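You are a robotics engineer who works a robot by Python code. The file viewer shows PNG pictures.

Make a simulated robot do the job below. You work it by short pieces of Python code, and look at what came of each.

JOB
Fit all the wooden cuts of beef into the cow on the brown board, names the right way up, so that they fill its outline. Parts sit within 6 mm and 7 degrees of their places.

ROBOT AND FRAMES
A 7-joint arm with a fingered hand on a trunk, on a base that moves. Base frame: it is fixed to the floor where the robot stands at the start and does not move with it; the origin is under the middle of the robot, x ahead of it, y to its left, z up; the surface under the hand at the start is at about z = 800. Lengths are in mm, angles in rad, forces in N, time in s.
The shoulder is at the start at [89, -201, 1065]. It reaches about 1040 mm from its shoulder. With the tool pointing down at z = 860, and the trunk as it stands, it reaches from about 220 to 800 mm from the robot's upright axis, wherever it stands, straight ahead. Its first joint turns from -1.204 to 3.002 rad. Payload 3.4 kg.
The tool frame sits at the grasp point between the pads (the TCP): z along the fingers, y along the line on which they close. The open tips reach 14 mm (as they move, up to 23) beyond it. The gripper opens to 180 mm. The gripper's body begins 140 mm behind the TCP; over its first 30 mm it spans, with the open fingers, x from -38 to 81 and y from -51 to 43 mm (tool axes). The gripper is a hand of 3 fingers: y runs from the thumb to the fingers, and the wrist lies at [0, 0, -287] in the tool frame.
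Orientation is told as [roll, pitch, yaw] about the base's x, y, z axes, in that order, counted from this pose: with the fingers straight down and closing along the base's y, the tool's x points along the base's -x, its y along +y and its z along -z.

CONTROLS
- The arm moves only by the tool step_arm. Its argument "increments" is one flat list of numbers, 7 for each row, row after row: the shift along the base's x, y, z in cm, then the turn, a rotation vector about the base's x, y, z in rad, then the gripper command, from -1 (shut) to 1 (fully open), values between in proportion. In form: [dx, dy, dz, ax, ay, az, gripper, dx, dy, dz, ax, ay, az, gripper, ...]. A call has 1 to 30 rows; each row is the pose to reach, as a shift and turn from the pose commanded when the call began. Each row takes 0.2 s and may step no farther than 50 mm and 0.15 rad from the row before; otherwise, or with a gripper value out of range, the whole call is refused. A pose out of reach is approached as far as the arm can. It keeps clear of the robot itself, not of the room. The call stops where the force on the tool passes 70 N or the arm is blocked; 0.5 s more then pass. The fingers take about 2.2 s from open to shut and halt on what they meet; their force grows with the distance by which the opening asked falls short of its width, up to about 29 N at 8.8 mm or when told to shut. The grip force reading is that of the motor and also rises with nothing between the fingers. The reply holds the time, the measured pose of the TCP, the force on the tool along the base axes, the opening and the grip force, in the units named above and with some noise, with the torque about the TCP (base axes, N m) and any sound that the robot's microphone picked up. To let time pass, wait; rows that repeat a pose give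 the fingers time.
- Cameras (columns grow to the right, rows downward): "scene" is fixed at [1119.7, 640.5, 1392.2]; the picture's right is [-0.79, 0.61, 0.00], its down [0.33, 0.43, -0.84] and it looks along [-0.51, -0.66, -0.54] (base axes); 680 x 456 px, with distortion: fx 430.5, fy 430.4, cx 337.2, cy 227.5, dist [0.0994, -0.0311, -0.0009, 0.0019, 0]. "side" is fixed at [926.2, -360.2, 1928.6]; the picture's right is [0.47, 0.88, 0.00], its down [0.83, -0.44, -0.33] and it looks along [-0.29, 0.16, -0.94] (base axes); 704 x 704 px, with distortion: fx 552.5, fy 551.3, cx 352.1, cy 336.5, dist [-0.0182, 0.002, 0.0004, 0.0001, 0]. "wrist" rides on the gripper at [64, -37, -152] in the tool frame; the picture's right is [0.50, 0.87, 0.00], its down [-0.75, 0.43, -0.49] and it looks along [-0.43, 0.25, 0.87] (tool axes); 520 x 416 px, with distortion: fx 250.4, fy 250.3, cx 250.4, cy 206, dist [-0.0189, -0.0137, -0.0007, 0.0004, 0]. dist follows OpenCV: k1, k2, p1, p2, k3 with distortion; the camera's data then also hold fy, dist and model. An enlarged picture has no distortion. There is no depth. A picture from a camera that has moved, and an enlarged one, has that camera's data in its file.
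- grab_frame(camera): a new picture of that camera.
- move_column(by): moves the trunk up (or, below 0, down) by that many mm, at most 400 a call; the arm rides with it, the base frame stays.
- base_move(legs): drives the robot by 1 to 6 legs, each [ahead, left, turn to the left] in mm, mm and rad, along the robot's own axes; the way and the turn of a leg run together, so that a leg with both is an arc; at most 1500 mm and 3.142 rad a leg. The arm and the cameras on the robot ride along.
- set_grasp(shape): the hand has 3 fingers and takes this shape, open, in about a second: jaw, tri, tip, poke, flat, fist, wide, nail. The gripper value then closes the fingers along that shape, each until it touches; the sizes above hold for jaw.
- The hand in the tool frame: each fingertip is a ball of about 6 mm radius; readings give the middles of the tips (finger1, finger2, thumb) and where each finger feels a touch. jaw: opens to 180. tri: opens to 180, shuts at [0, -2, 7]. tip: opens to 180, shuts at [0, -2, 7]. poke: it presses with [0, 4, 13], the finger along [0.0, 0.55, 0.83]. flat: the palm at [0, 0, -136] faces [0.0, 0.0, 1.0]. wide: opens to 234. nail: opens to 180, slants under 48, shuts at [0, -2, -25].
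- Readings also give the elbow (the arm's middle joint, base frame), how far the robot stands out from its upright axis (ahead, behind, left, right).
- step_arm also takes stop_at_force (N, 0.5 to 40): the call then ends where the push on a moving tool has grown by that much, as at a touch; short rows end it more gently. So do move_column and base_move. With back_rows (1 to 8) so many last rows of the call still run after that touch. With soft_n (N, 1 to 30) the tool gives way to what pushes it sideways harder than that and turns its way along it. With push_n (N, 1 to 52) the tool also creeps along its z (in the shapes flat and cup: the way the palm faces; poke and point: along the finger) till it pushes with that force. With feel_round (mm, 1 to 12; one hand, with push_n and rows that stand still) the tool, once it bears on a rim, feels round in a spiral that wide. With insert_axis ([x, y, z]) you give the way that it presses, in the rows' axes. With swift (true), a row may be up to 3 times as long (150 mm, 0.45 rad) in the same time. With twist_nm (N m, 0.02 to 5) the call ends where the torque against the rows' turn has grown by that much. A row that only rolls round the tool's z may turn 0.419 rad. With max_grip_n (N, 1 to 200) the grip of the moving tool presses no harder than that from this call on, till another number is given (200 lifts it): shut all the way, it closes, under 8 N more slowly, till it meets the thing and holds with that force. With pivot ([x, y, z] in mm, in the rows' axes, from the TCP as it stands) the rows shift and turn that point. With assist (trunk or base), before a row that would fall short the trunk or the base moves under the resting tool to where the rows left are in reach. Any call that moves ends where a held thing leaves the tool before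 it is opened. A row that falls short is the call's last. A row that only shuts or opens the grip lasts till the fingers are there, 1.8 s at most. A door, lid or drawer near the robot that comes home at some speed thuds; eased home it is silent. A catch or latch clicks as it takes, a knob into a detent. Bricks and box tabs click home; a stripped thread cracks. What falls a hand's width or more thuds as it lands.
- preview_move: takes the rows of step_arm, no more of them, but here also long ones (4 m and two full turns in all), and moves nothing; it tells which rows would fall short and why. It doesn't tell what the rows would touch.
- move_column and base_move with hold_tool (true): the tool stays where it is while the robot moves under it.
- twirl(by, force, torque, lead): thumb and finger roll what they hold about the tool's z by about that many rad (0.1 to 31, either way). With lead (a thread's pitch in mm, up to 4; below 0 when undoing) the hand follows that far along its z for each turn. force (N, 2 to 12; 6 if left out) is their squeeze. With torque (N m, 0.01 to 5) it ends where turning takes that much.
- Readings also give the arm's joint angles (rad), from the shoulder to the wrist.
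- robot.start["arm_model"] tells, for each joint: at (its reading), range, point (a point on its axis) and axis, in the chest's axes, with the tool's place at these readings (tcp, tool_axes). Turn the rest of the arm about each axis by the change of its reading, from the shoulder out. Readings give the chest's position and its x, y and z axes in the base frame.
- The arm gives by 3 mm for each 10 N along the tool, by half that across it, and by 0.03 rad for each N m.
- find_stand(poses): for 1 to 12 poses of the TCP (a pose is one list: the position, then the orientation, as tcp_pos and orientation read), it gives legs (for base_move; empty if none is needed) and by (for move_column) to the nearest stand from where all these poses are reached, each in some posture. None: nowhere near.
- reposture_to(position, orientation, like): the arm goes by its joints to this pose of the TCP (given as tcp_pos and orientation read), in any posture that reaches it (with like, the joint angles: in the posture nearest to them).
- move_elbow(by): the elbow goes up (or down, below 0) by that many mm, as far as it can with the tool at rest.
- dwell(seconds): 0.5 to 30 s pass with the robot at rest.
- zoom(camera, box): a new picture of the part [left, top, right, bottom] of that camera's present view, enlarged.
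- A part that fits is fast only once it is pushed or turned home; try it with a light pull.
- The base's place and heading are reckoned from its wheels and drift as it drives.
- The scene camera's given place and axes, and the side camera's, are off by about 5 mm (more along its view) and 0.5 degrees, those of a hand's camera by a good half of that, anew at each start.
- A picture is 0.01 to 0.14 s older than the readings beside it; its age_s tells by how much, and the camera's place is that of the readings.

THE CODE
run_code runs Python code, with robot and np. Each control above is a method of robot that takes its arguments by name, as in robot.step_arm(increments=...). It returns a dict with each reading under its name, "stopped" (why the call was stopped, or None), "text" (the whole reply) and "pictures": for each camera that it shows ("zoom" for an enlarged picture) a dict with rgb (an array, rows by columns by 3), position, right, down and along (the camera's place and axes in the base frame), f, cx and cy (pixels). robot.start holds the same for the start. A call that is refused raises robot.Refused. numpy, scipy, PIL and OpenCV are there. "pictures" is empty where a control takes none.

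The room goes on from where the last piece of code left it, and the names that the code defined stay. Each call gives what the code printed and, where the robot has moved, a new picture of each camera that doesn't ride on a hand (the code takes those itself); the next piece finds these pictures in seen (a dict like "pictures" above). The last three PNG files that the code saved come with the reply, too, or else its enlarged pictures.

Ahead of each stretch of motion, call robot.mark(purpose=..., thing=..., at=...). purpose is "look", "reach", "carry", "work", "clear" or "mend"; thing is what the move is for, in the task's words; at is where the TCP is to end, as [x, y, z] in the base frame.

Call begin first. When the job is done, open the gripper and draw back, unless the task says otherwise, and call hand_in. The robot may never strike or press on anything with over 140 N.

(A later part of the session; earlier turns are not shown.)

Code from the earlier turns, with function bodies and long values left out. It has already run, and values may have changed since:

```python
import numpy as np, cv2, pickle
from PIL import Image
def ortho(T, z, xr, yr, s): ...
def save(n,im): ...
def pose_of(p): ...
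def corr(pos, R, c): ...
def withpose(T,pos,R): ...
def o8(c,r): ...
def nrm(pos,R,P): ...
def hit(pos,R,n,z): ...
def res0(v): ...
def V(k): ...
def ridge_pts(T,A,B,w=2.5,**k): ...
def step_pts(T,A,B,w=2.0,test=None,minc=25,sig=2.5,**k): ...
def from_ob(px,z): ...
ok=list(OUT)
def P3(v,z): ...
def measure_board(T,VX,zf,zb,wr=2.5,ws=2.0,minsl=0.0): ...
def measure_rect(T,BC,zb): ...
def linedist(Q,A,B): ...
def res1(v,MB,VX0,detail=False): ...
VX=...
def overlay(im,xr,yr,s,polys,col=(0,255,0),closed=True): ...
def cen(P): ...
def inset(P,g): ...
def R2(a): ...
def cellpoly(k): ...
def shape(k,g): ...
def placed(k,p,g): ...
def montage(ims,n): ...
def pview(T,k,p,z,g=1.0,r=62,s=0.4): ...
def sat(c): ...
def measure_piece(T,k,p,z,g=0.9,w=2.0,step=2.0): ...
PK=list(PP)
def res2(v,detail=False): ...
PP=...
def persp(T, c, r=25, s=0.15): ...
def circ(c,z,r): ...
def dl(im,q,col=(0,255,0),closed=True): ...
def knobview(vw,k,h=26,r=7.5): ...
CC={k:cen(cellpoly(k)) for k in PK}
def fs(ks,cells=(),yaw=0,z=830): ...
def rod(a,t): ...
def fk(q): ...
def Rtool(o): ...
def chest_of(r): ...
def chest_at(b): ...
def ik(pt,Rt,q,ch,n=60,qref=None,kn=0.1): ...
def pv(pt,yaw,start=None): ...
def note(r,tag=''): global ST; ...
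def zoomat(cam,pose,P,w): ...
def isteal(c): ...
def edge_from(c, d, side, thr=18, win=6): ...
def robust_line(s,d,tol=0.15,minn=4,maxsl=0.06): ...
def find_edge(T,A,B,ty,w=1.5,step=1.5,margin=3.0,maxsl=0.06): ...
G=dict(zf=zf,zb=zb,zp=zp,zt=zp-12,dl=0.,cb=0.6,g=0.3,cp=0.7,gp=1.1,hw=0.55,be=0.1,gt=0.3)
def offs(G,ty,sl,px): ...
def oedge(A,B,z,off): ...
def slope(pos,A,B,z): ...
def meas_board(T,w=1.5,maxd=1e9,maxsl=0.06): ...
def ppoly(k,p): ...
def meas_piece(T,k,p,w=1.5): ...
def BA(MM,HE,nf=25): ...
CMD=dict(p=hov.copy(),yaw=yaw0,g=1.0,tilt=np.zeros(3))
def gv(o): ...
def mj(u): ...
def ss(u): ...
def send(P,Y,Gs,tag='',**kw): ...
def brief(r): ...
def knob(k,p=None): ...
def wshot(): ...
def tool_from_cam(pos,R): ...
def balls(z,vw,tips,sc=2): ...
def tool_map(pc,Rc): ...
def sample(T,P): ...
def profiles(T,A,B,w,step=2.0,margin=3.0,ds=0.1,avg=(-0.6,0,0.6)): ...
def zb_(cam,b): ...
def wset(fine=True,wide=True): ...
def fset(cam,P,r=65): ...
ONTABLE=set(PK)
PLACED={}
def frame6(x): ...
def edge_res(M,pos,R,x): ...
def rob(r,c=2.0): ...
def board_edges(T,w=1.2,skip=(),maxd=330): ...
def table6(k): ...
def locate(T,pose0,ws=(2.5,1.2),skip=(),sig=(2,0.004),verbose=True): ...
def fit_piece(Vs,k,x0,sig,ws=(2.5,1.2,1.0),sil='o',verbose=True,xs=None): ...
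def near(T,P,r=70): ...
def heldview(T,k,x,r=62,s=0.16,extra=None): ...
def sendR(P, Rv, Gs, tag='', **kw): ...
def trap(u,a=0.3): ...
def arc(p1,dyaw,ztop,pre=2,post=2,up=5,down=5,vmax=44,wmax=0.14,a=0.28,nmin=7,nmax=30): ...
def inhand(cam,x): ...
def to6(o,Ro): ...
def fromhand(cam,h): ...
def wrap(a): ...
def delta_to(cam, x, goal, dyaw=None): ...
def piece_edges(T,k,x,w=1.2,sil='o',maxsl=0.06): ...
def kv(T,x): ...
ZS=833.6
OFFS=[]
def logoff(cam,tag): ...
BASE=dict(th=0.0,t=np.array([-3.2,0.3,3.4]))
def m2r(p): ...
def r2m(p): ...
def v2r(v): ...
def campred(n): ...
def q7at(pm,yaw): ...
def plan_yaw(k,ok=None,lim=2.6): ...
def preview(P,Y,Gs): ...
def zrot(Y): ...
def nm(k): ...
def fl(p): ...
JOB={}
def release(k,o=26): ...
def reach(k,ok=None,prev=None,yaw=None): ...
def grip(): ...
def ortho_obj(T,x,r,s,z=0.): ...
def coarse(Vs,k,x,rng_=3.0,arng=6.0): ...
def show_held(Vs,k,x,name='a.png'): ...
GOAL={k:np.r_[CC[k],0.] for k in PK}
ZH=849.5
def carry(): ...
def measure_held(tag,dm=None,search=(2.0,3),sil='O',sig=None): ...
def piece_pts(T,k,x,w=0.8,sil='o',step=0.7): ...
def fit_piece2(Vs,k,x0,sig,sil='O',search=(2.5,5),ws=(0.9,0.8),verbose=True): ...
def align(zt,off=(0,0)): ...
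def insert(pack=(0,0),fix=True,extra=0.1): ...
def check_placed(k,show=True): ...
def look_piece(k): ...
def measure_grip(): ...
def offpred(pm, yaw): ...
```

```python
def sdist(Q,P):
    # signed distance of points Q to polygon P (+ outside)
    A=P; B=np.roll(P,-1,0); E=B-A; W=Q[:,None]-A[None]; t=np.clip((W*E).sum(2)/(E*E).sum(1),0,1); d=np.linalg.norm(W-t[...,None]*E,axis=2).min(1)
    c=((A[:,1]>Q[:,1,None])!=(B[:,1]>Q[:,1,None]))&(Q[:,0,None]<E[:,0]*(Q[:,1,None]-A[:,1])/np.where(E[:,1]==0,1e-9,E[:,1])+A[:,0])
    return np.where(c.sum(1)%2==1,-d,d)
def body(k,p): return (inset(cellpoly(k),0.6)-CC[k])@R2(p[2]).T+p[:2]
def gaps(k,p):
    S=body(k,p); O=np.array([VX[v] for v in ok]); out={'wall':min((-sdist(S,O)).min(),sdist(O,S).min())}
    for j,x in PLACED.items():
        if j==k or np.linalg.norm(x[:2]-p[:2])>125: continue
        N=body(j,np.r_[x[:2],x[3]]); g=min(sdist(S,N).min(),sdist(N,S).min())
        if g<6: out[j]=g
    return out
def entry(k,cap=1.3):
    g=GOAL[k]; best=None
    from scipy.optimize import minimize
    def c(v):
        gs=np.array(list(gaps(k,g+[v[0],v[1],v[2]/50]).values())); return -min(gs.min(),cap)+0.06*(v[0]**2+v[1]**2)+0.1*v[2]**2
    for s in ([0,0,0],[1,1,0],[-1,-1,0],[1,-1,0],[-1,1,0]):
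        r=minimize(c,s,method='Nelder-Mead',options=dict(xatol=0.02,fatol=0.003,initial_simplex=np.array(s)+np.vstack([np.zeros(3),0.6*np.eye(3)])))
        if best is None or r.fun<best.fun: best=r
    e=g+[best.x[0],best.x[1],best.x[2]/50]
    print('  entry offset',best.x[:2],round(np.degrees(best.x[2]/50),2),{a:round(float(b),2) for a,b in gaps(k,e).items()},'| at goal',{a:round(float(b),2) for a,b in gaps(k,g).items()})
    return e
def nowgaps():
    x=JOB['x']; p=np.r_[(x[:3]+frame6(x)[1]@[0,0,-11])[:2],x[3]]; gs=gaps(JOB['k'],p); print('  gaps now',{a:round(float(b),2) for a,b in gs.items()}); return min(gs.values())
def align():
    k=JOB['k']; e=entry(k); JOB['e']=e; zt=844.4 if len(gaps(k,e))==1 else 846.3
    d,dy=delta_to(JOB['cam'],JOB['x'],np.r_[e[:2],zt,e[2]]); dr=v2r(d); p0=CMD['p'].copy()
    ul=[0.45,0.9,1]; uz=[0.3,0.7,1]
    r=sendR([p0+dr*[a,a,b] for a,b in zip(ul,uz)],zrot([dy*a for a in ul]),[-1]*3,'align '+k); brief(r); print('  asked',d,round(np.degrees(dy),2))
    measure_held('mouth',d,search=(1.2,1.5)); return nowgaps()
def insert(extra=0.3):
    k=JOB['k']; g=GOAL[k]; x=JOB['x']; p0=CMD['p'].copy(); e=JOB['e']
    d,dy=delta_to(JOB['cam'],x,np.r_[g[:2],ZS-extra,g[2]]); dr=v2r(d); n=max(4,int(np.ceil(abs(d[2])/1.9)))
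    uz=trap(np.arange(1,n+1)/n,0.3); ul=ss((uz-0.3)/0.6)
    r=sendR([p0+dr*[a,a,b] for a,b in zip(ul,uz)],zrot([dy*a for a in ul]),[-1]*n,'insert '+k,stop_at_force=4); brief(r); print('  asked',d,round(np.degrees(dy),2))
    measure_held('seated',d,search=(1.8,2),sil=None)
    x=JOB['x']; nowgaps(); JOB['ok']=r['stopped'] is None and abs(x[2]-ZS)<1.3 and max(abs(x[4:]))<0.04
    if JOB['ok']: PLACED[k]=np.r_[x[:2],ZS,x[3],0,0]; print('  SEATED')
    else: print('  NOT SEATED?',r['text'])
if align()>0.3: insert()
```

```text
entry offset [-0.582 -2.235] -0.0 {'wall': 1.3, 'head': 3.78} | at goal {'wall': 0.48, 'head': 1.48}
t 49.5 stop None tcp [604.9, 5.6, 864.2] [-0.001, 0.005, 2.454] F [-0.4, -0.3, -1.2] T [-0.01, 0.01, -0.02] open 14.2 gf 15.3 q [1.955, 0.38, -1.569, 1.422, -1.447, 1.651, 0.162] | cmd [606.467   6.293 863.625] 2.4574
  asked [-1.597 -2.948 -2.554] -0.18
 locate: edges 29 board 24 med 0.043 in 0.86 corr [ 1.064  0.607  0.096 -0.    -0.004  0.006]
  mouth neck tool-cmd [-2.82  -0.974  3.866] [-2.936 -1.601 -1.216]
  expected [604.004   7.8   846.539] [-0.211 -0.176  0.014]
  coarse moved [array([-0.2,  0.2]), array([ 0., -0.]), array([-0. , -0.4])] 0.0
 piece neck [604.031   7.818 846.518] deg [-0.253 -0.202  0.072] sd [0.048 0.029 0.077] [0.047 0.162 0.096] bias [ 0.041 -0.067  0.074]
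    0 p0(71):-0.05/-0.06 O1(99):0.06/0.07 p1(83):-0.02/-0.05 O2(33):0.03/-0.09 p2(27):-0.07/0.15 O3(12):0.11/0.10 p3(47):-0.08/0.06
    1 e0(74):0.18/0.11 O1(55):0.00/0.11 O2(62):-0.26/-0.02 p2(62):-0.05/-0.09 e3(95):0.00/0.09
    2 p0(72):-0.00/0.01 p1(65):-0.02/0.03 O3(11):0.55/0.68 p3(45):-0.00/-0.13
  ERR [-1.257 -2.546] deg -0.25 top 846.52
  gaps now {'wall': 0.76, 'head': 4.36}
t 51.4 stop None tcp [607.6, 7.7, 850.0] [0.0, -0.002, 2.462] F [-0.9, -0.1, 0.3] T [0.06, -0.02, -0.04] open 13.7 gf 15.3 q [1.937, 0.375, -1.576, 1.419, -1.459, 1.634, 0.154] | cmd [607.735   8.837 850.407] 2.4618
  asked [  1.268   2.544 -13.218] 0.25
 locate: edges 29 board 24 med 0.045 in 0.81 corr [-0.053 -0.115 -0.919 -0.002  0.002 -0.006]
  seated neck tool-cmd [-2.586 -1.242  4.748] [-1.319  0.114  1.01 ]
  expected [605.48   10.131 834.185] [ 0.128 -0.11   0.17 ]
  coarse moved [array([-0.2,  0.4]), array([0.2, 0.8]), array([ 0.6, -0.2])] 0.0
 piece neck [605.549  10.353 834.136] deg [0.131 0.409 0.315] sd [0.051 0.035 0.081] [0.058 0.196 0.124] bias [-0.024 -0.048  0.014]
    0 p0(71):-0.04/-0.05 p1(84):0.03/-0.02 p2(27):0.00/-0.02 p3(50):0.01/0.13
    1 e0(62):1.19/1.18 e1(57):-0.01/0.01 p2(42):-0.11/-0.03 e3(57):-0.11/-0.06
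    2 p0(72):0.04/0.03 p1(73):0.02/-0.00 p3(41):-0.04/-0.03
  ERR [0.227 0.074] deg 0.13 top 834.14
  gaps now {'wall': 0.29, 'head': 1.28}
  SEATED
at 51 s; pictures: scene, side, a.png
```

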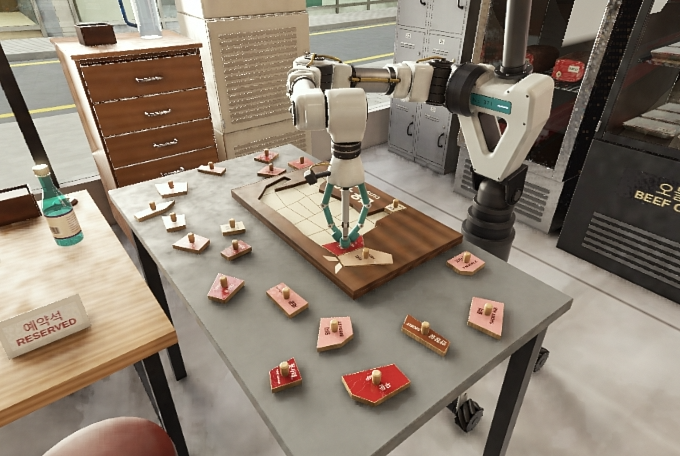

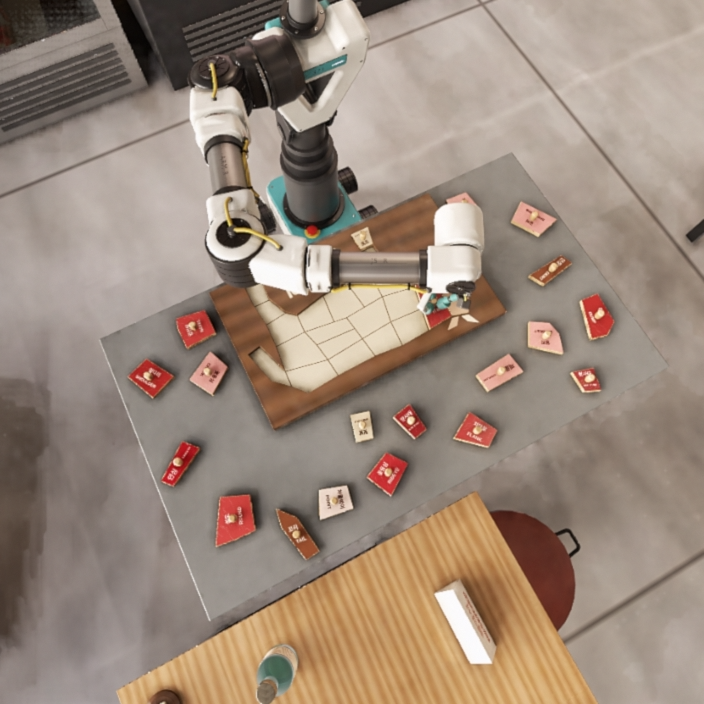

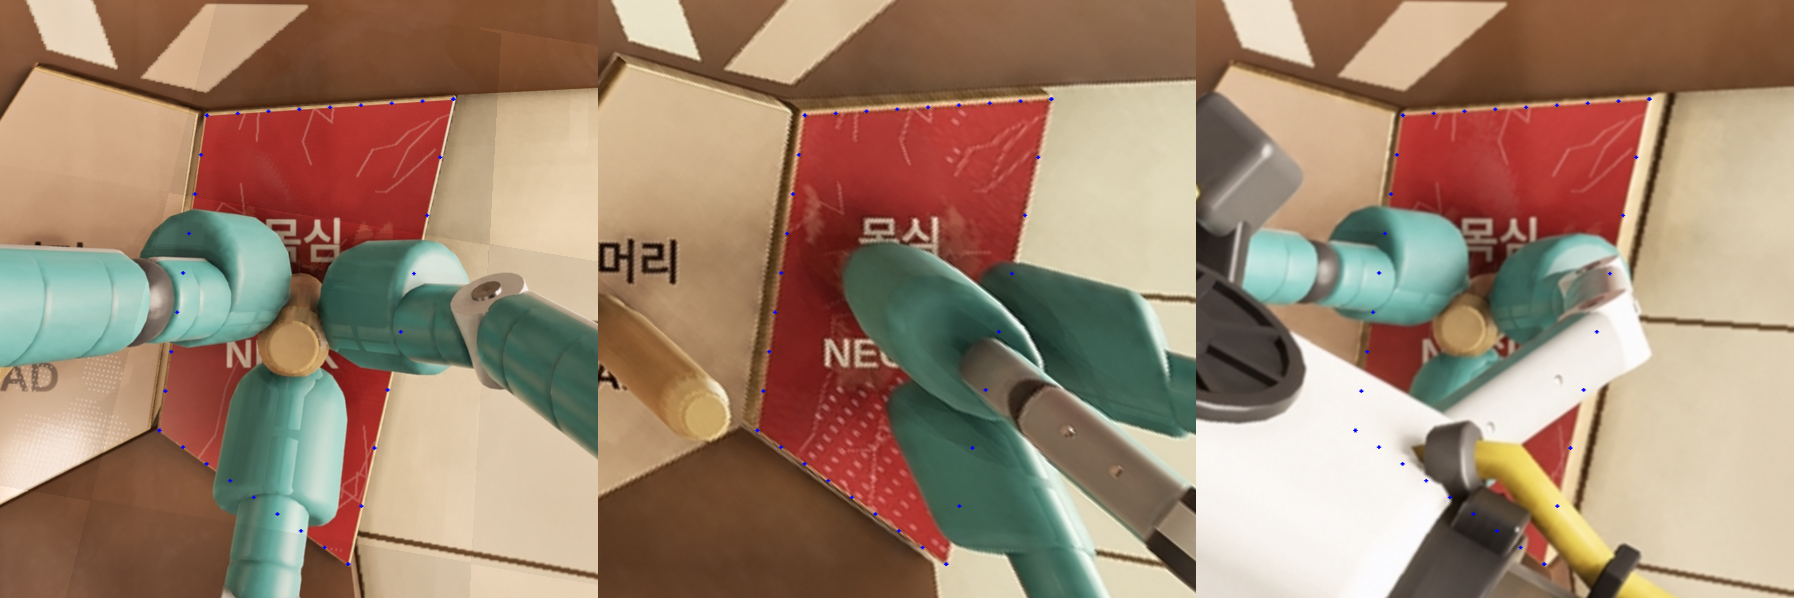

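```python
def carry():
    k=JOB['k']; x=JOB['xg']; cam=JOB['camg']; g=entry(k)
    dy=JOB['rot']+wrap(g[2]-x[3]-JOB['rot'])
    d,dy=delta_to(cam,x,np.r_[g[:2],ZH,g[2]],dy); tm=tool_map(*cam)[0]+d
    tgt=rod([0,0,1],-BASE['th'])@(tm-offpred(tm,CMD['yaw']+dy))
    ztop=tgt[2]+34
    P,Y=arc(tgt,dy,ztop,pre=2,post=3,up=5,down=6); Gs=[-1]*len(P)
    preview(P,Y,Gs); cl=clearance(k,x,P,Y)
    if cl<3: raise RuntimeError('clearance %.1f'%cl)
    robot.mark(purpose='carry',thing=nm(k),at=fl(tgt-[0,0,ZH-ZS]))
    r=sendR(P,zrot(Y),Gs,'carry '+k); brief(r); ONTABLE.discard(k)
    if r['stopped']: raise RuntimeError(r['text'])
    JOB['cam']=None; measure_held('hover'); nowgaps()
def clearance(k,x,P,Y):
    # least room between the carried piece and knobs, pieces and the board along the rows
    P=np.vstack([CMD['p'],P]); Y=np.r_[0,Y]; u=np.linspace(0,len(P)-1,6*len(P)); worst=99; Rz=rod([0,0,1],BASE['th']); BP=np.array([VX['R%d'%i] for i in range(4)])
    for s in u:
        p=x[:3]+Rz@(np.array([np.interp(s,np.arange(len(P)),P[:,i]) for i in range(3)])-P[0]); a=x[3]+np.interp(s,np.arange(len(P)),Y); S=body(k,np.r_[p[:2],a]); zb_=p[2]-12.3
        for j in PK:
            if j==k: continue
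            o=table6(j) if j in ONTABLE else PLACED.get(j)
            if o is None or np.linalg.norm(o[:2]-p[:2])>130: continue
            worst=min(worst,max(sdist(o[None,:2],S)[0]-7,zb_-o[2]-22.5))
            if j in ONTABLE: N=body(j,np.r_[o[:2],o[3]]); worst=min(worst,max(min(sdist(S,N).min(),sdist(N,S).min()),zb_-o[2]))
        worst=min(worst,max(sdist(S,BP).min(),zb_-G['zb']))
    return worst
def release(k,o=27):
    robot.mark(purpose='clear',thing=nm(k),at=fl(CMD['p']))
    r=sendR([CMD['p'].copy()],[[0,0,0]],[gv(o)],'release '+k); print('released',r['opening'],r['contact_force'])
def reach(k,ok=None,prev=None,yaw=None):
    y,rot=plan_yaw(k,ok) if yaw is None else yaw; JOB.clear(); JOB.update(k=k,rot=rot)
    tm=P3(PP[k],G['zp']+21.3)-Rtool([0,0,y+BASE['th']])@np.array([-0.2,-0.8,0]); tgt=rod([0,0,1],-BASE['th'])@(tm-offpred(tm,y)); ztop=tgt[2]+59
    P,Y=arc(tgt,y-CMD['yaw'],ztop,pre=2,post=3,up=4,down=6,nmin=6)
    g0=gv(27); Gs=[g0+(gv(32)-g0)*ss((i-3)/4) for i in range(len(P))]
    preview(P,Y,Gs)
    if prev: release(prev)
    robot.mark(purpose='reach',thing=nm(k),at=fl(tgt))
    r=sendR(P,zrot(Y),Gs,'reach '+k); brief(r)
    if r['stopped']: raise RuntimeError(r['text'])
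    if prev: check_placed(prev)
    look_piece(k)
reach('foreshank',prev='neck')
```

```text
plan foreshank yaw 2.46 rot 2.95 q7 -0.63 -2.5 q4 0.55 2.0 q2 0.29 0.64 err 0.0 0.0
released 28.1 [0.2, -0.8, -0.1]
t 55.9 stop None tcp [801.4, -155.3, 833.0] [0.0, 0.0, 2.462] F [0.4, 0.2, 0.3] T [0.0, -0.03, -0.01] open 32.0 gf 0.0 q [1.894, 0.295, -1.6, 0.574, -1.525, 1.637, -0.613] | cmd [ 800.683 -154.973  833.982] 2.4618
  after release neck from its place: [0.473 0.214] -0.05 top 833.38 sd [0.085 0.059 0.098]
 locate: edges 39 board 18 med 0.064 in 1.0 corr [-2.286  1.436  0.414  0.001  0.001 -0.001]
  pre foreshank tool-cmd [-2.848 -0.132  3.77 ] [-0.752 -0.216  1.11 ]
  piece seen off by [-0.311  0.551]
  centring shift [-0.286  0.48   0.16 ]
at 56 s; pictures: scene, side, b.png, a.png
```

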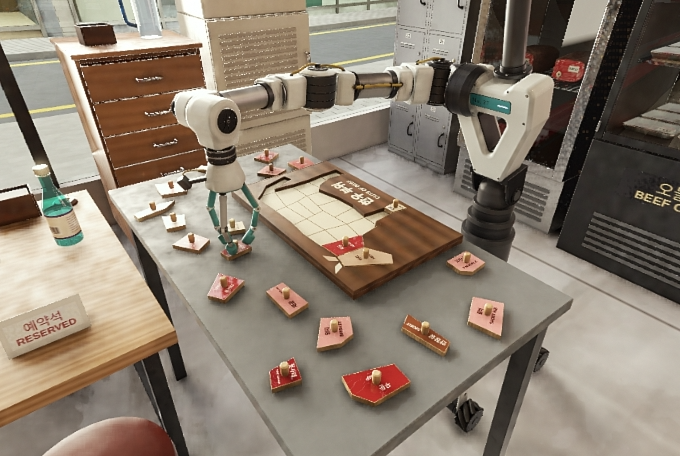

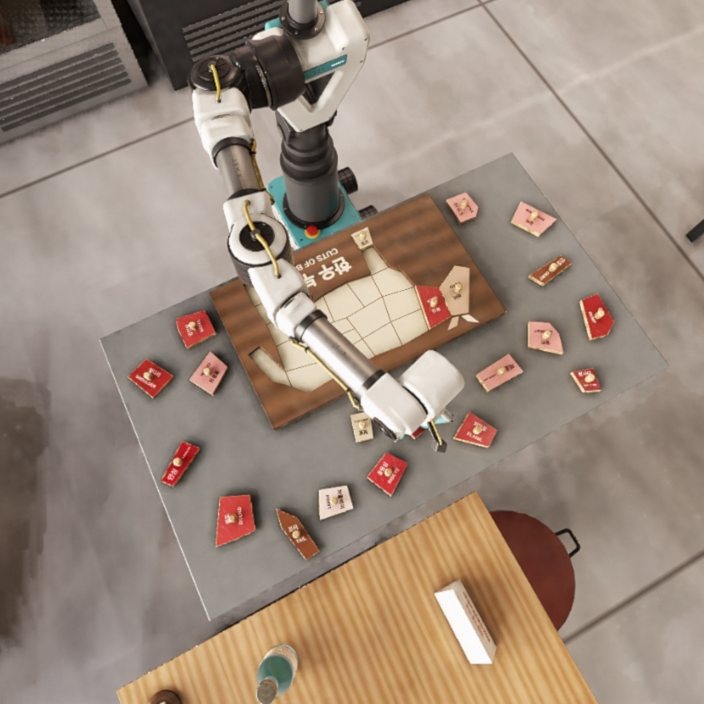

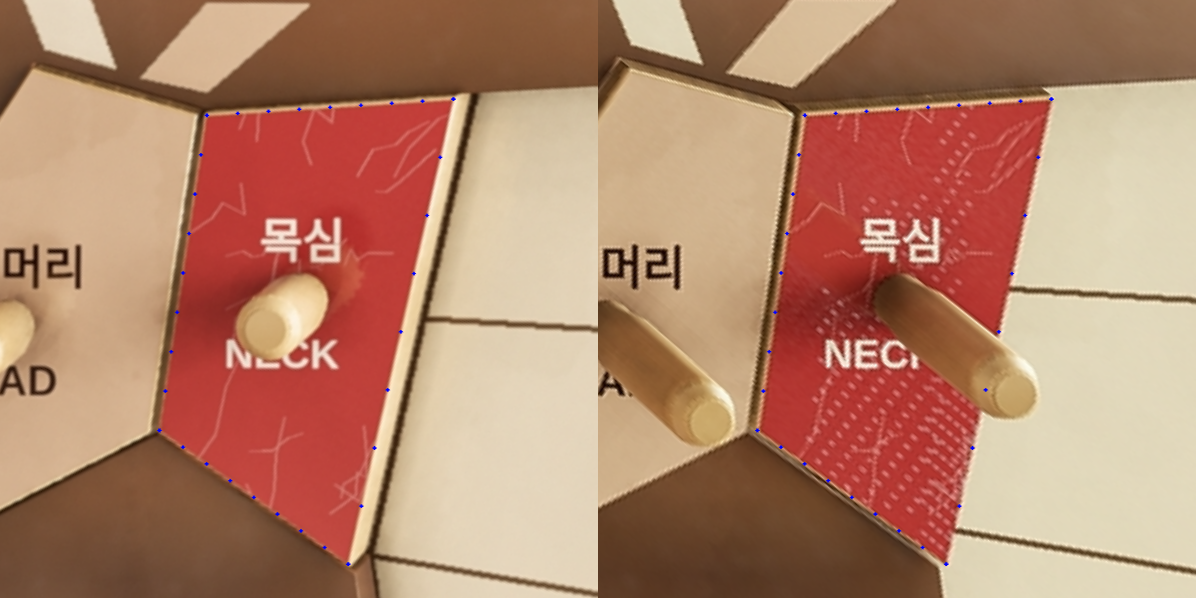

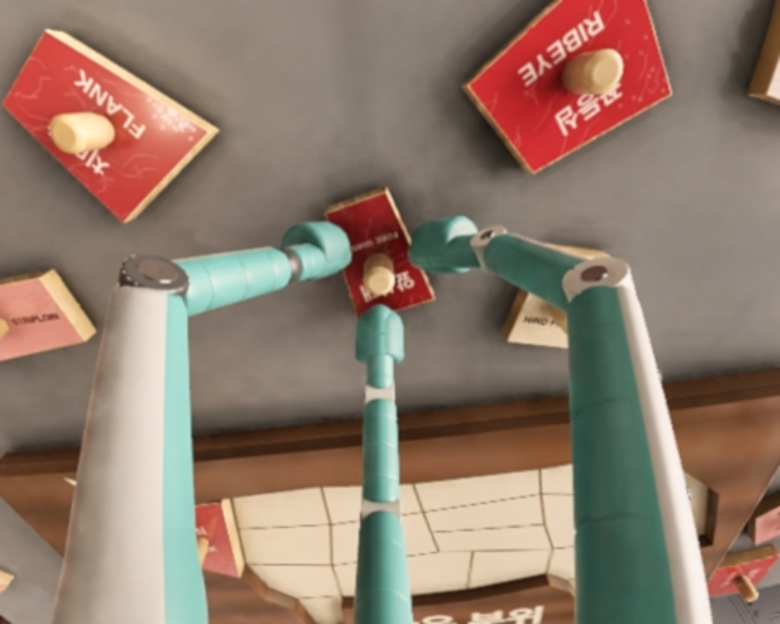

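```python
def pick_and_carry():
    grip(); save('c.png',np.array(Image.open('a.png')))
    if max(JOB['sdg'][:2])<0.5 and ST['grip_force']>10 and ST['opening']>9: carry()
    else: print('CHECK THE GRIP')
GOAL['foreshank'][:2]+=[-0.4,0]
pick_and_carry()
```

```text
t 57.3 stop None tcp [801.7, -155.8, 833.0] [0.0, 0.0, 2.462] F [-0.1, -0.1, 0.3] T [0.03, 0.01, 0.02] open 19.4 gf 10.4 q [1.892, 0.297, -1.6, 0.578, -1.525, 1.637, -0.611] | cmd [ 800.683 -154.973  833.982] 2.4618
  touch [[6.3, 2.8, 4.8], [-4.4, 2.8, 5.3], [0.1, -9.1, 4.7]]
 locate: edges 38 board 20 med 0.055 in 1.0 corr [ 0.461 -0.184  0.824 -0.    -0.     0.   ]
  grip foreshank tool-cmd [-3.203 -0.489  2.985] [-0.481  0.058  0.845]
  coarse moved [array([0.9, 0.6]), array([1. , 0.2]), array([2., 1.])] 0.5
 piece foreshank [ 799.052 -154.146  816.978] deg [-168.296    0.286    0.253] sd [0.053 0.034 0.082] [0.09  0.236 0.163] bias [0.042 0.049 0.059]
    0 O0(21):0.05/0.07 p0(20):-0.05/-0.06 O1(33):0.08/0.07 p1(25):-0.08/-0.01 p2(38):-0.01/-0.08 p3(40):-0.01/0.05
    1 O0(22):-0.04/-0.10 e1(68):-0.06/-0.05 e2(26):0.84/0.71 O3(21):-0.05/0.10
    2 p1(5):0.17/-0.14 p2(38):0.05/-0.01 p3(26):0.02/-0.00
  piece in tool [ 0.392 -2.019 19.988] turned by 0.72
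  entry offset [ 0.836 -0.004] -0.0 {'wall': 0.64, 'forefoot': 1.64} | at goal {'wall': 0.56, 'forefoot': 0.8}
t 63.8 stop None tcp [455.4, -45.6, 866.1] [-0.001, 0.002, -0.885] F [0.1, -0.1, 0.8] T [0.0, 0.0, -0.01] open 17.7 gf 13.1 q [1.911, 0.609, -1.443, 1.984, -1.419, 1.707, -2.435] | cmd [454.032 -46.508 865.202] 5.3992
 locate: edges 38 board 32 med 0.069 in 0.88 corr [-2.728 -1.012  0.684  0.002  0.    -0.   ]
  hover foreshank tool-cmd [-1.854  0.334  4.052] [ 2.275  0.274 -2.033]
  expected [450.361 -47.102 849.264] [-0.165 -0.228 -0.164]
  coarse moved [array([-0.4, -0.2]), array([-0.2,  0.2]), array([-0. , -0.2])] 1.5
 piece foreshank [449.988 -47.134 848.782] deg [ 1.545  0.264 -0.805] sd [0.039 0.034 0.08 ] [0.091 0.249 0.19 ] bias [ 0.067 -0.097  0.089]
    0 O0(22):-0.10/-0.15 p0(22):0.05/0.01 O1(28):0.14/0.07 p1(21):0.01/-0.02 p2(38):0.07/-0.03 p3(40):-0.03/-0.02
    1 e0(50):-0.30/-0.00 O1(10):-0.20/-0.09 e3(44):0.24/-0.31
    2 p0(29):0.04/0.19 p1(45):-0.09/-0.06 O2(9):-0.50/-0.46 p2(11):-0.04/-0.19 O3(27):0.05/0.39 p3(31):0.57/0.23
  ERR [1.107 1.618] deg 1.55 top 848.78
  gaps now {'wall': -1.62, 'forefoot': 1.64}
at 64 s; pictures: scene, side, c.png, a.png
```

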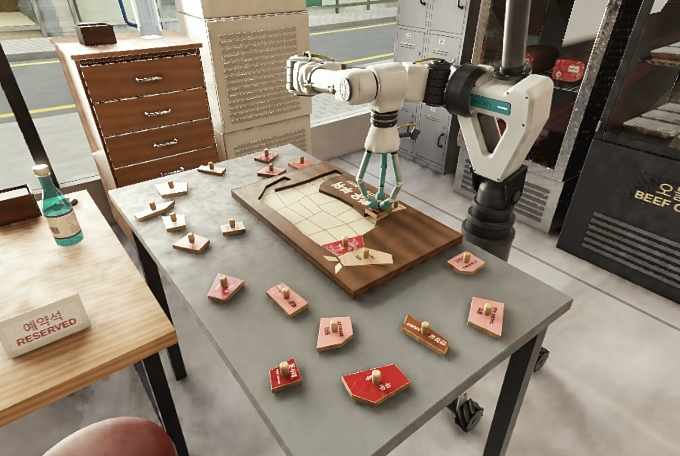

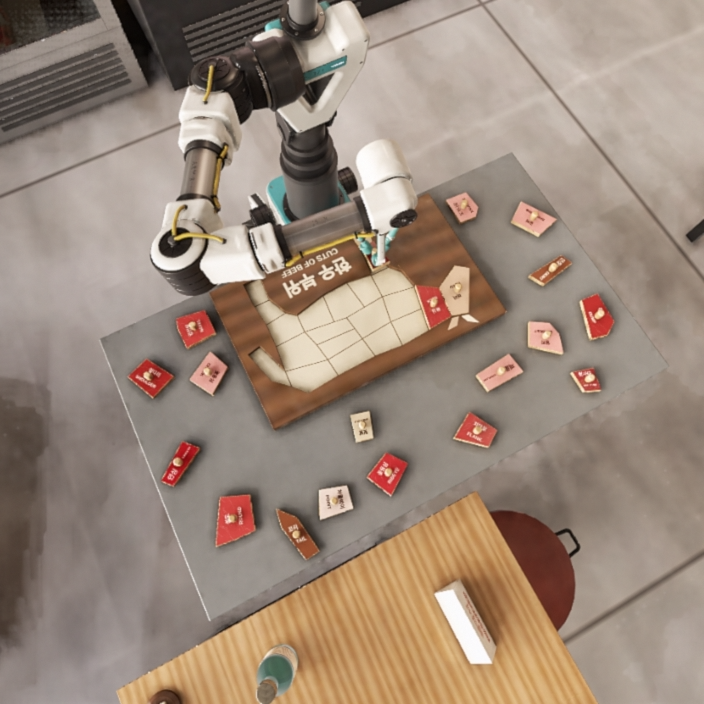

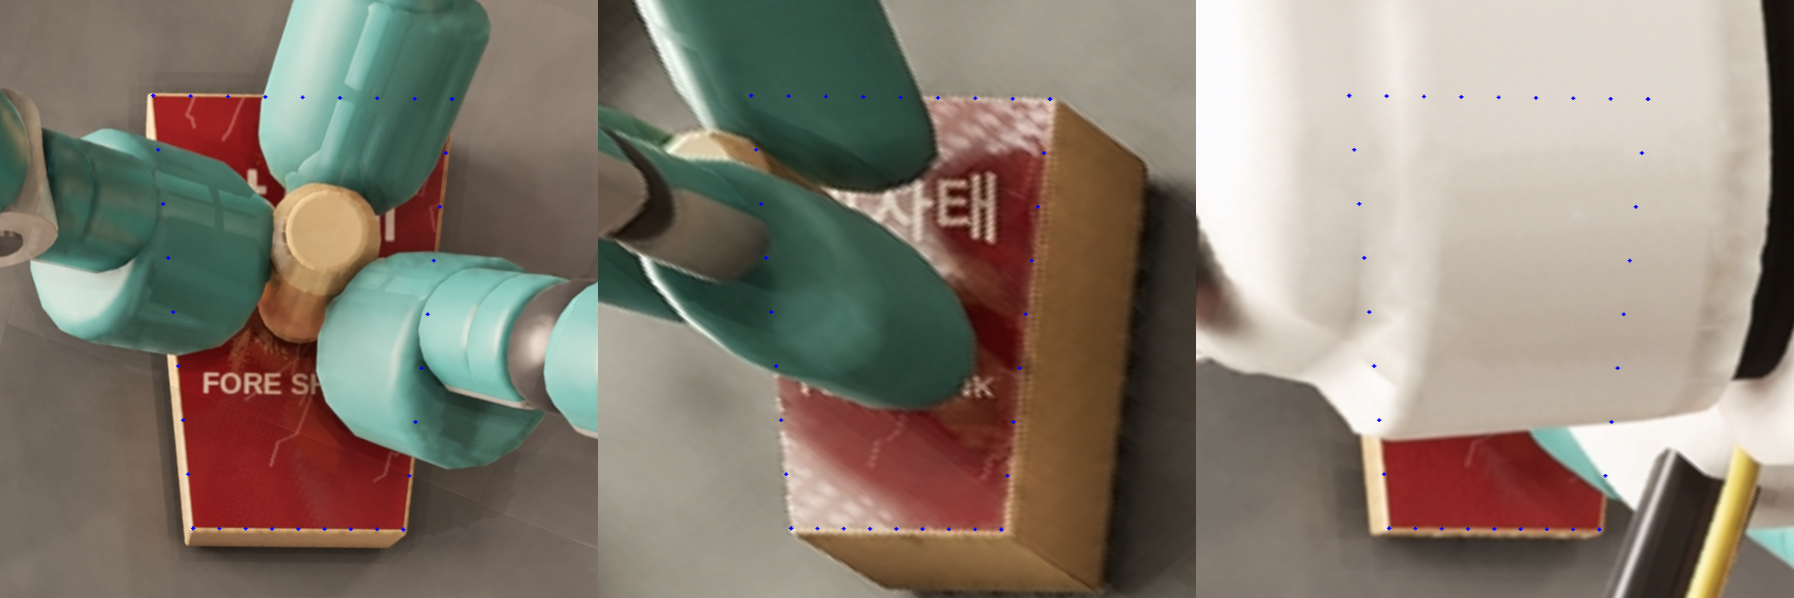

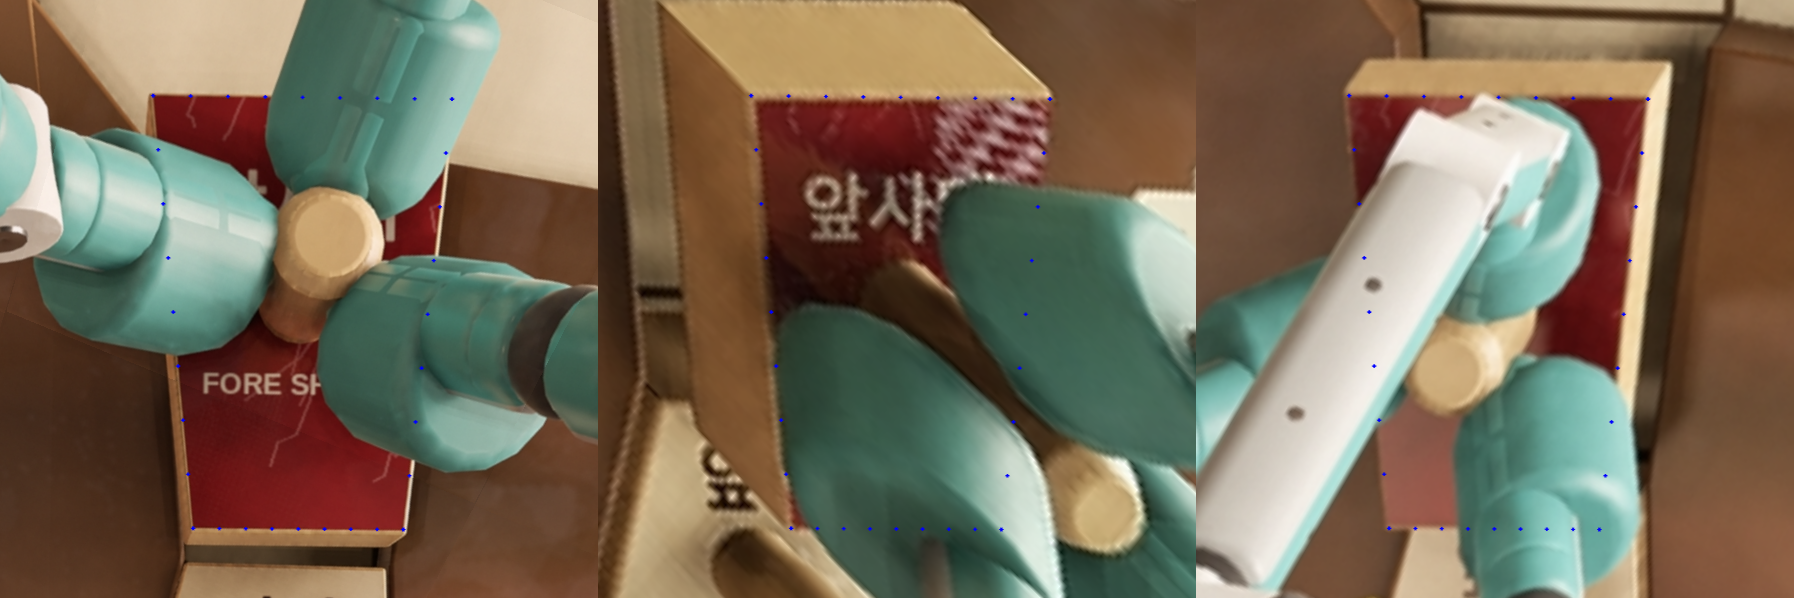

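```python
if align()>0.25: insert(extra=0.7)
```

```text
entry offset [ 0.836 -0.004] -0.0 {'wall': 0.64, 'forefoot': 1.64} | at goal {'wall': 0.56, 'forefoot': 0.8}
t 65.0 stop None tcp [452.6, -48.6, 863.5] [0.0, 0.006, -0.911] F [-0.7, -0.3, -0.2] T [0.0, 0.02, 0.01] open 17.7 gf 13.1 q [1.908, 0.616, -1.445, 1.99, -1.421, 1.703, -2.412] | cmd [453.785 -48.187 862.719] 5.3722
  asked [-0.247 -1.679 -2.483] -1.55
 locate: edges 38 board 32 med 0.061 in 0.84 corr [ 1.072 -0.209 -0.551  0.003 -0.01   0.021]
  mouth foreshank tool-cmd [-2.744  0.253  4.248] [4.659 2.051 1.306]
  expected [448.791 -48.793 846.497] [ 0.19   0.381 -0.706]
  coarse moved [array([ 0.2, -0.4]), array([ 0. , -0.2]), array([0.2, 0. ])] 0.0
 piece foreshank [448.773 -48.812 846.485] deg [ 0.213  0.254 -0.901] sd [0.038 0.035 0.082] [0.092 0.246 0.195] bias [ 0.05  -0.066  0.048]
    0 O0(22):-0.10/-0.17 p0(22):0.05/-0.00 O1(28):0.12/0.07 p1(22):-0.01/-0.02 p2(38):0.05/-0.06 p3(40):-0.00/0.01
    1 e0(44):-0.23/0.03 O1(12):0.10/-0.03 e3(43):0.08/-0.34
    2 p0(35):0.07/0.22 p1(44):-0.06/-0.10 O2(8):-0.35/-0.37 p2(13):-0.01/0.03 p3(32):0.66/0.18
  ERR [-0.094 -0.061] deg 0.21 top 846.49
  gaps now {'wall': 0.39, 'forefoot': 0.78}
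t 67.0 stop None tcp [452.8, -48.0, 850.4] [-0.001, 0.006, -0.91] F [1.1, 0.9, 1.3] T [0.01, -0.01, 0.01] open 18.7 gf 14.7 q [1.885, 0.618, -1.456, 1.997, -1.445, 1.688, -2.412] | cmd [453.882 -48.134 849.133] 5.3685
  asked [  0.097   0.053 -13.586] -0.21
 locate: edges 37 board 31 med 0.077 in 0.91 corr [ 0.324  0.287 -0.015 -0.     0.    -0.   ]
  seated foreshank tool-cmd [-2.327  0.47   4.432] [4.669 1.597 5.149]
  expected [449.298 -48.542 833.083] [ 0.22   0.255 -0.926]
  coarse moved [array([ 0. , -0.6]), array([-0.4, -0.8]), array([-0.2,  0.6])] 0.5
 piece foreshank [448.854 -48.691 833.822] deg [0.382 0.005 0.38 ] sd [0.04  0.037 0.087] [0.099 0.26  0.203] bias [0.025 0.039 0.097]
    0 p0(22):-0.02/-0.01 p1(22):0.02/0.01 p2(38):0.03/-0.02 p3(39):-0.03/0.03
    1 e0(44):0.07/0.09 e1(15):0.16/0.10 e3(43):-0.02/-0.14
    2 p0(28):0.03/0.15 p1(43):-0.12/-0.05 p2(13):0.12/0.07 p3(29):0.42/-0.10
  ERR [-0.192  0.025] deg 0.38 top 833.82
  gaps now {'wall': 0.32, 'forefoot': 0.57}
  SEATED
at 67 s; pictures: scene, side, a.png
```

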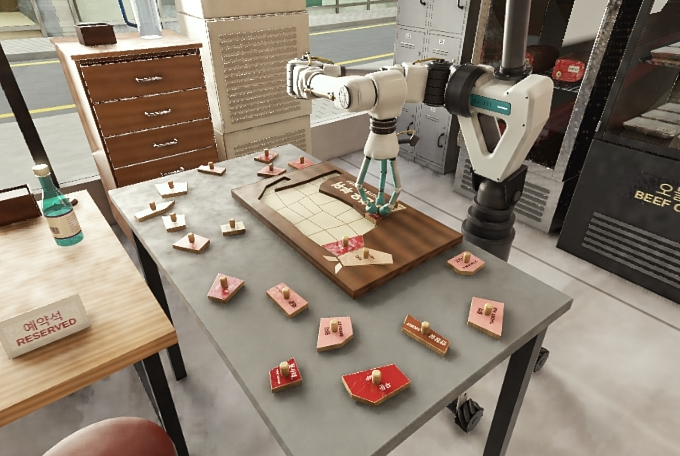

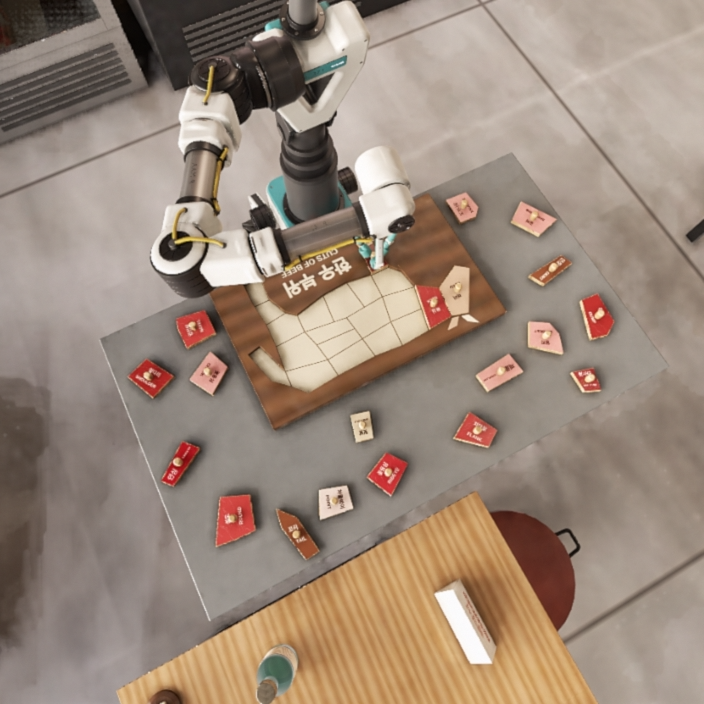

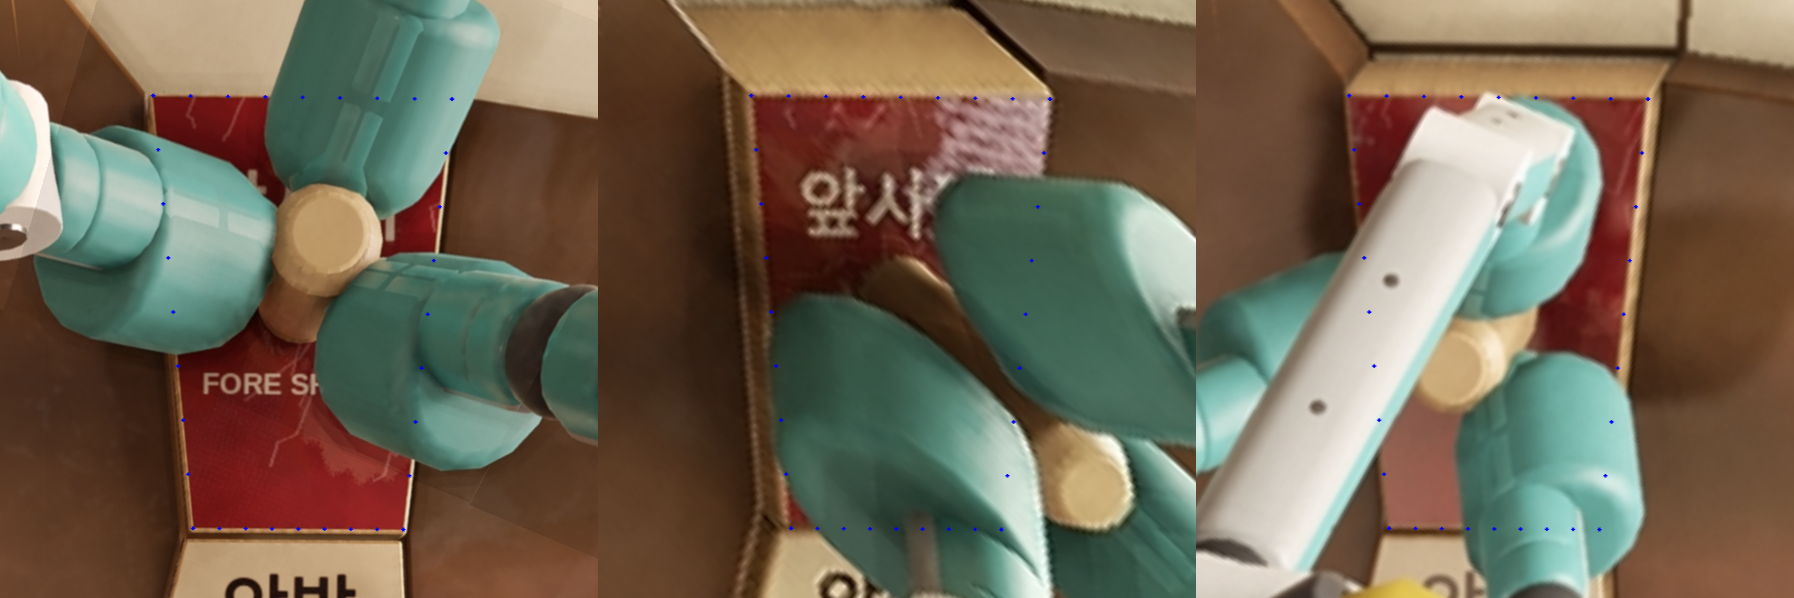

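```python
reach('hindfoot',prev='foreshank',ok=lambda y:abs(y-4.22)<0.06)
```

```text
plan hindfoot yaw 3.98 rot 0.28 q7 -2.13 -1.93 q4 0.84 2.18 q2 0.56 1.44 err 0.0 0.0
released 28.0 [-0.2, 0.2, 0.5]
t 72.7 stop None tcp [762.8, -245.1, 834.7] [-0.002, -0.005, -2.3] F [0.3, 0.5, 0.1] T [-0.01, 0.03, 0.02] open 33.0 gf 0.0 q [1.88, 0.559, -1.527, 0.86, -1.583, 1.674, -2.11] | cmd [ 763.948 -245.219  834.645] 3.98
  after release foreshank from its place: [-0.652 -0.048] 0.36 top 833.61 sd [0.097 0.073 0.108]
 locate: edges 23 board 13 med 0.045 in 0.91 corr [-4.257 -0.814 -1.355  0.001  0.001 -0.001]
  pre hindfoot tool-cmd [-3.31   1.392  3.301] [-2.679  2.983  3.309]
  piece seen off by [0.055 0.192]
  centring shift [ 1.134 -1.265 -0.034]
at 73 s; pictures: scene, side, b.png, a.png
```

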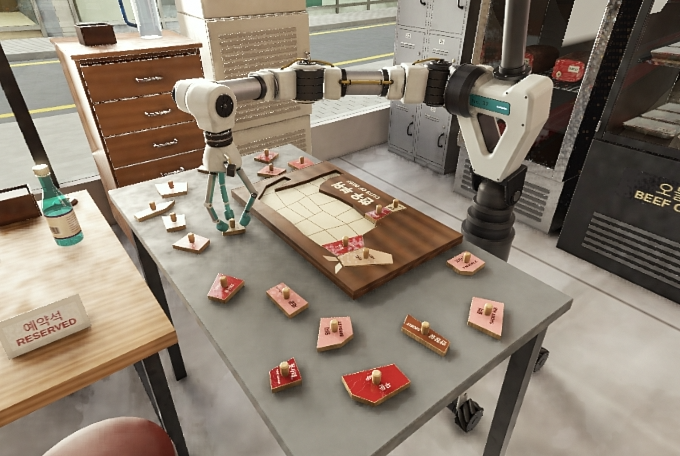

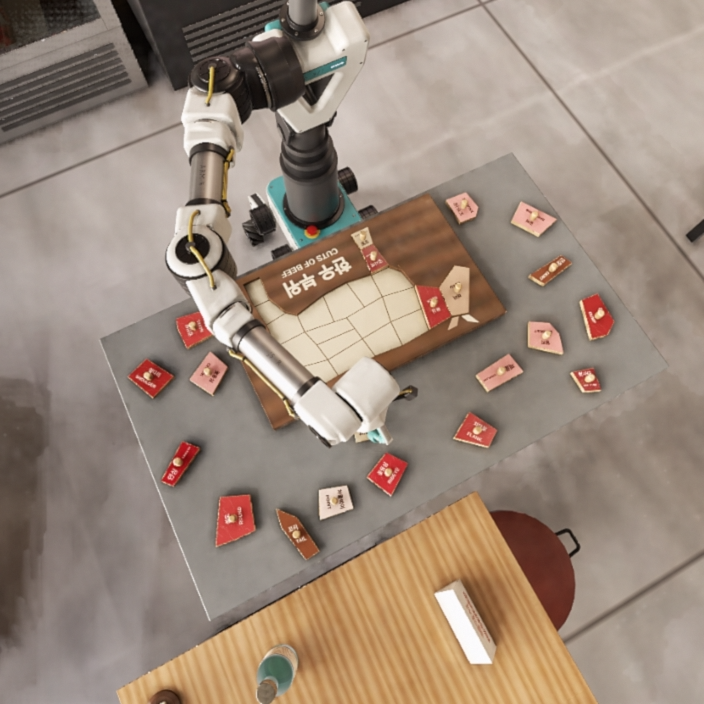

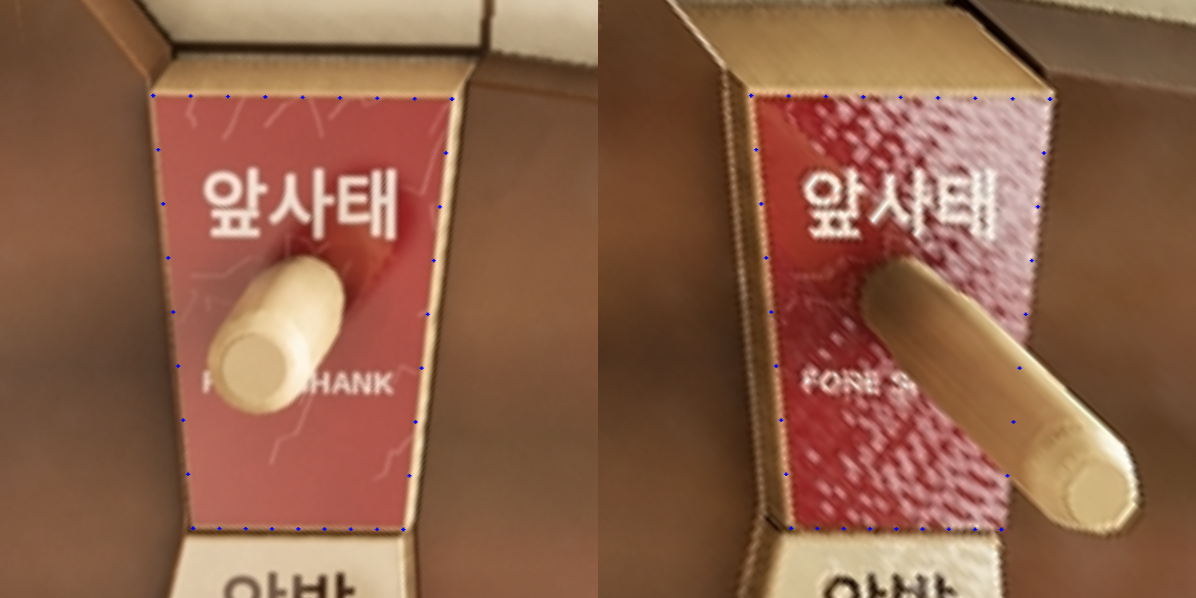

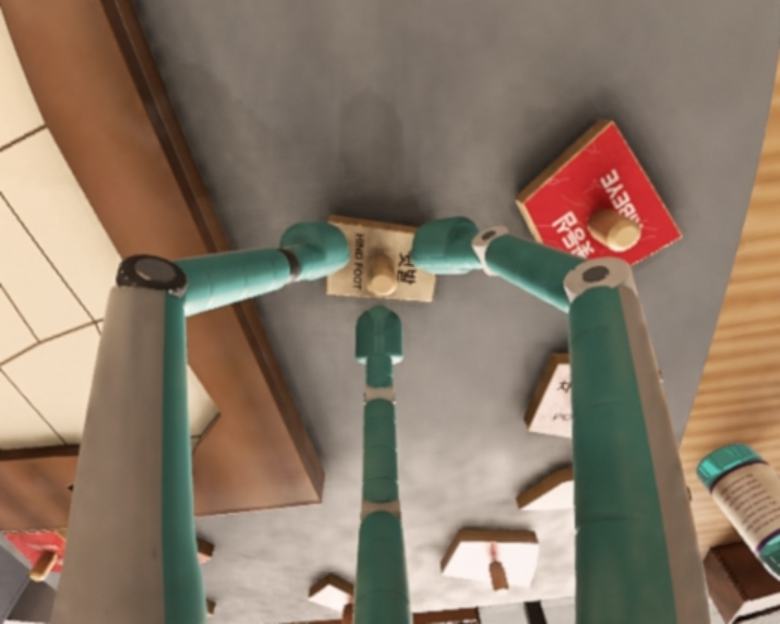

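```python
def pv_legs(L):
    rows=[]
    for p,y in L: rows+=fl([*((np.array(p)-CMD['p'])/10),0,0,y-CMD['yaw'],-1])
    return robot.preview_move(increments=rows)['text'].split('\n')[0]
print(pv_legs([((761,-245,900),4.0),((400,-310,900),4.25),((400,-310,850),4.25),((400,-310,895),4.25),((410,-461,895),2.9),((410,-461,835),2.9),((410,-461,900),2.9),((509,-157,900),4.5),((509,-157,850),4.5),((519,-473,835),3.5),((626,-54,900),2.9)]))
pick_and_carry()
```

```text
every row is in reach
t 74.6 stop None tcp [765.3, -245.6, 835.4] [-0.001, -0.003, -2.3] F [-0.2, 0.1, -0.3] T [0.02, 0.0, 0.02] open 15.4 gf 14.8 q [1.88, 0.557, -1.527, 0.852, -1.585, 1.674, -2.117] | cmd [ 765.082 -246.484  834.645] 3.98
  touch [[6.2, 2.3, 6.0], [-3.9, 1.9, 6.1], [0.5, -8.8, 5.8]]
 locate: edges 22 board 14 med 0.043 in 0.93 corr [-0.081  0.102 -0.468  0.001  0.     0.   ]
  grip hindfoot tool-cmd [-3.271  1.625  3.714] [-2.162  2.47   3.451]
  coarse moved [array([-1. ,  1.5]), array([-0.5,  0.5]), array([0.4, 0.1])] -0.5
 piece hindfoot [ 760.007 -242.535  817.39 ] deg [-16.678   0.339  -0.021] sd [0.06  0.131 0.249] [0.199 0.504 0.499] bias [ 0.088 -0.062  0.   ]
    0 O0(6):0.02/0.00 O1(16):0.10/-0.23 O2(10):0.02/0.04 p2(10):-0.03/0.00 p3(46):-0.02/0.02
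    1 O2(21):0.08/-0.33 e3(74):-0.41/0.16
  piece in tool [ 0.599 -2.884 20.968] turned by -0.63
  entry offset [0. 0.] 0.0 {'wall': 0.6} | at goal {'wall': 0.6}
t 78.5 stop None tcp [402.1, -312.4, 865.7] [0.0, 0.001, -2.011] F [0.3, 0.5, -0.6] T [0.01, 0.01, 0.02] open 15.4 gf 15.3 q [1.888, 1.419, -1.401, 2.182, -1.412, 1.773, -1.92] | cmd [ 402.482 -312.376  866.742] 4.2711
 locate: edges 28 board 22 med 0.064 in 0.86 corr [-2.56  -2.106 -1.614  0.002  0.     0.   ]
  hover hindfoot tool-cmd [-2.052  0.565  3.236] [4.249 1.317 0.519]
  expected [ 398.05  -309.949  849.021] [-0.168  0.733  0.052]
  coarse moved [array([0. , 0.2]), array([0.6, 0. ]), array([-0.2,  1.2])] 1.5
 piece hindfoot [ 397.88  -309.802  848.939] deg [1.087 0.864 0.381] sd [0.054 0.088 0.125] [0.175 0.449 0.29 ] bias [ 0.144  0.069 -0.04 ]
    0 O0(6):0.03/0.03 O1(19):0.04/-0.62 O2(11):-0.06/0.13 p2(8):0.09/-0.05 p3(37):0.02/-0.02
    1 e0(29):0.28/0.69 O2(25):0.18/-0.06
    2 e0(22):-0.16/-0.21 O2(20):-0.01/0.02
  ERR [-0.393  0.641] deg 1.09 top 848.94
  gaps now {'wall': -0.55}
at 78 s; pictures: scene, side, c.png, a.png
```

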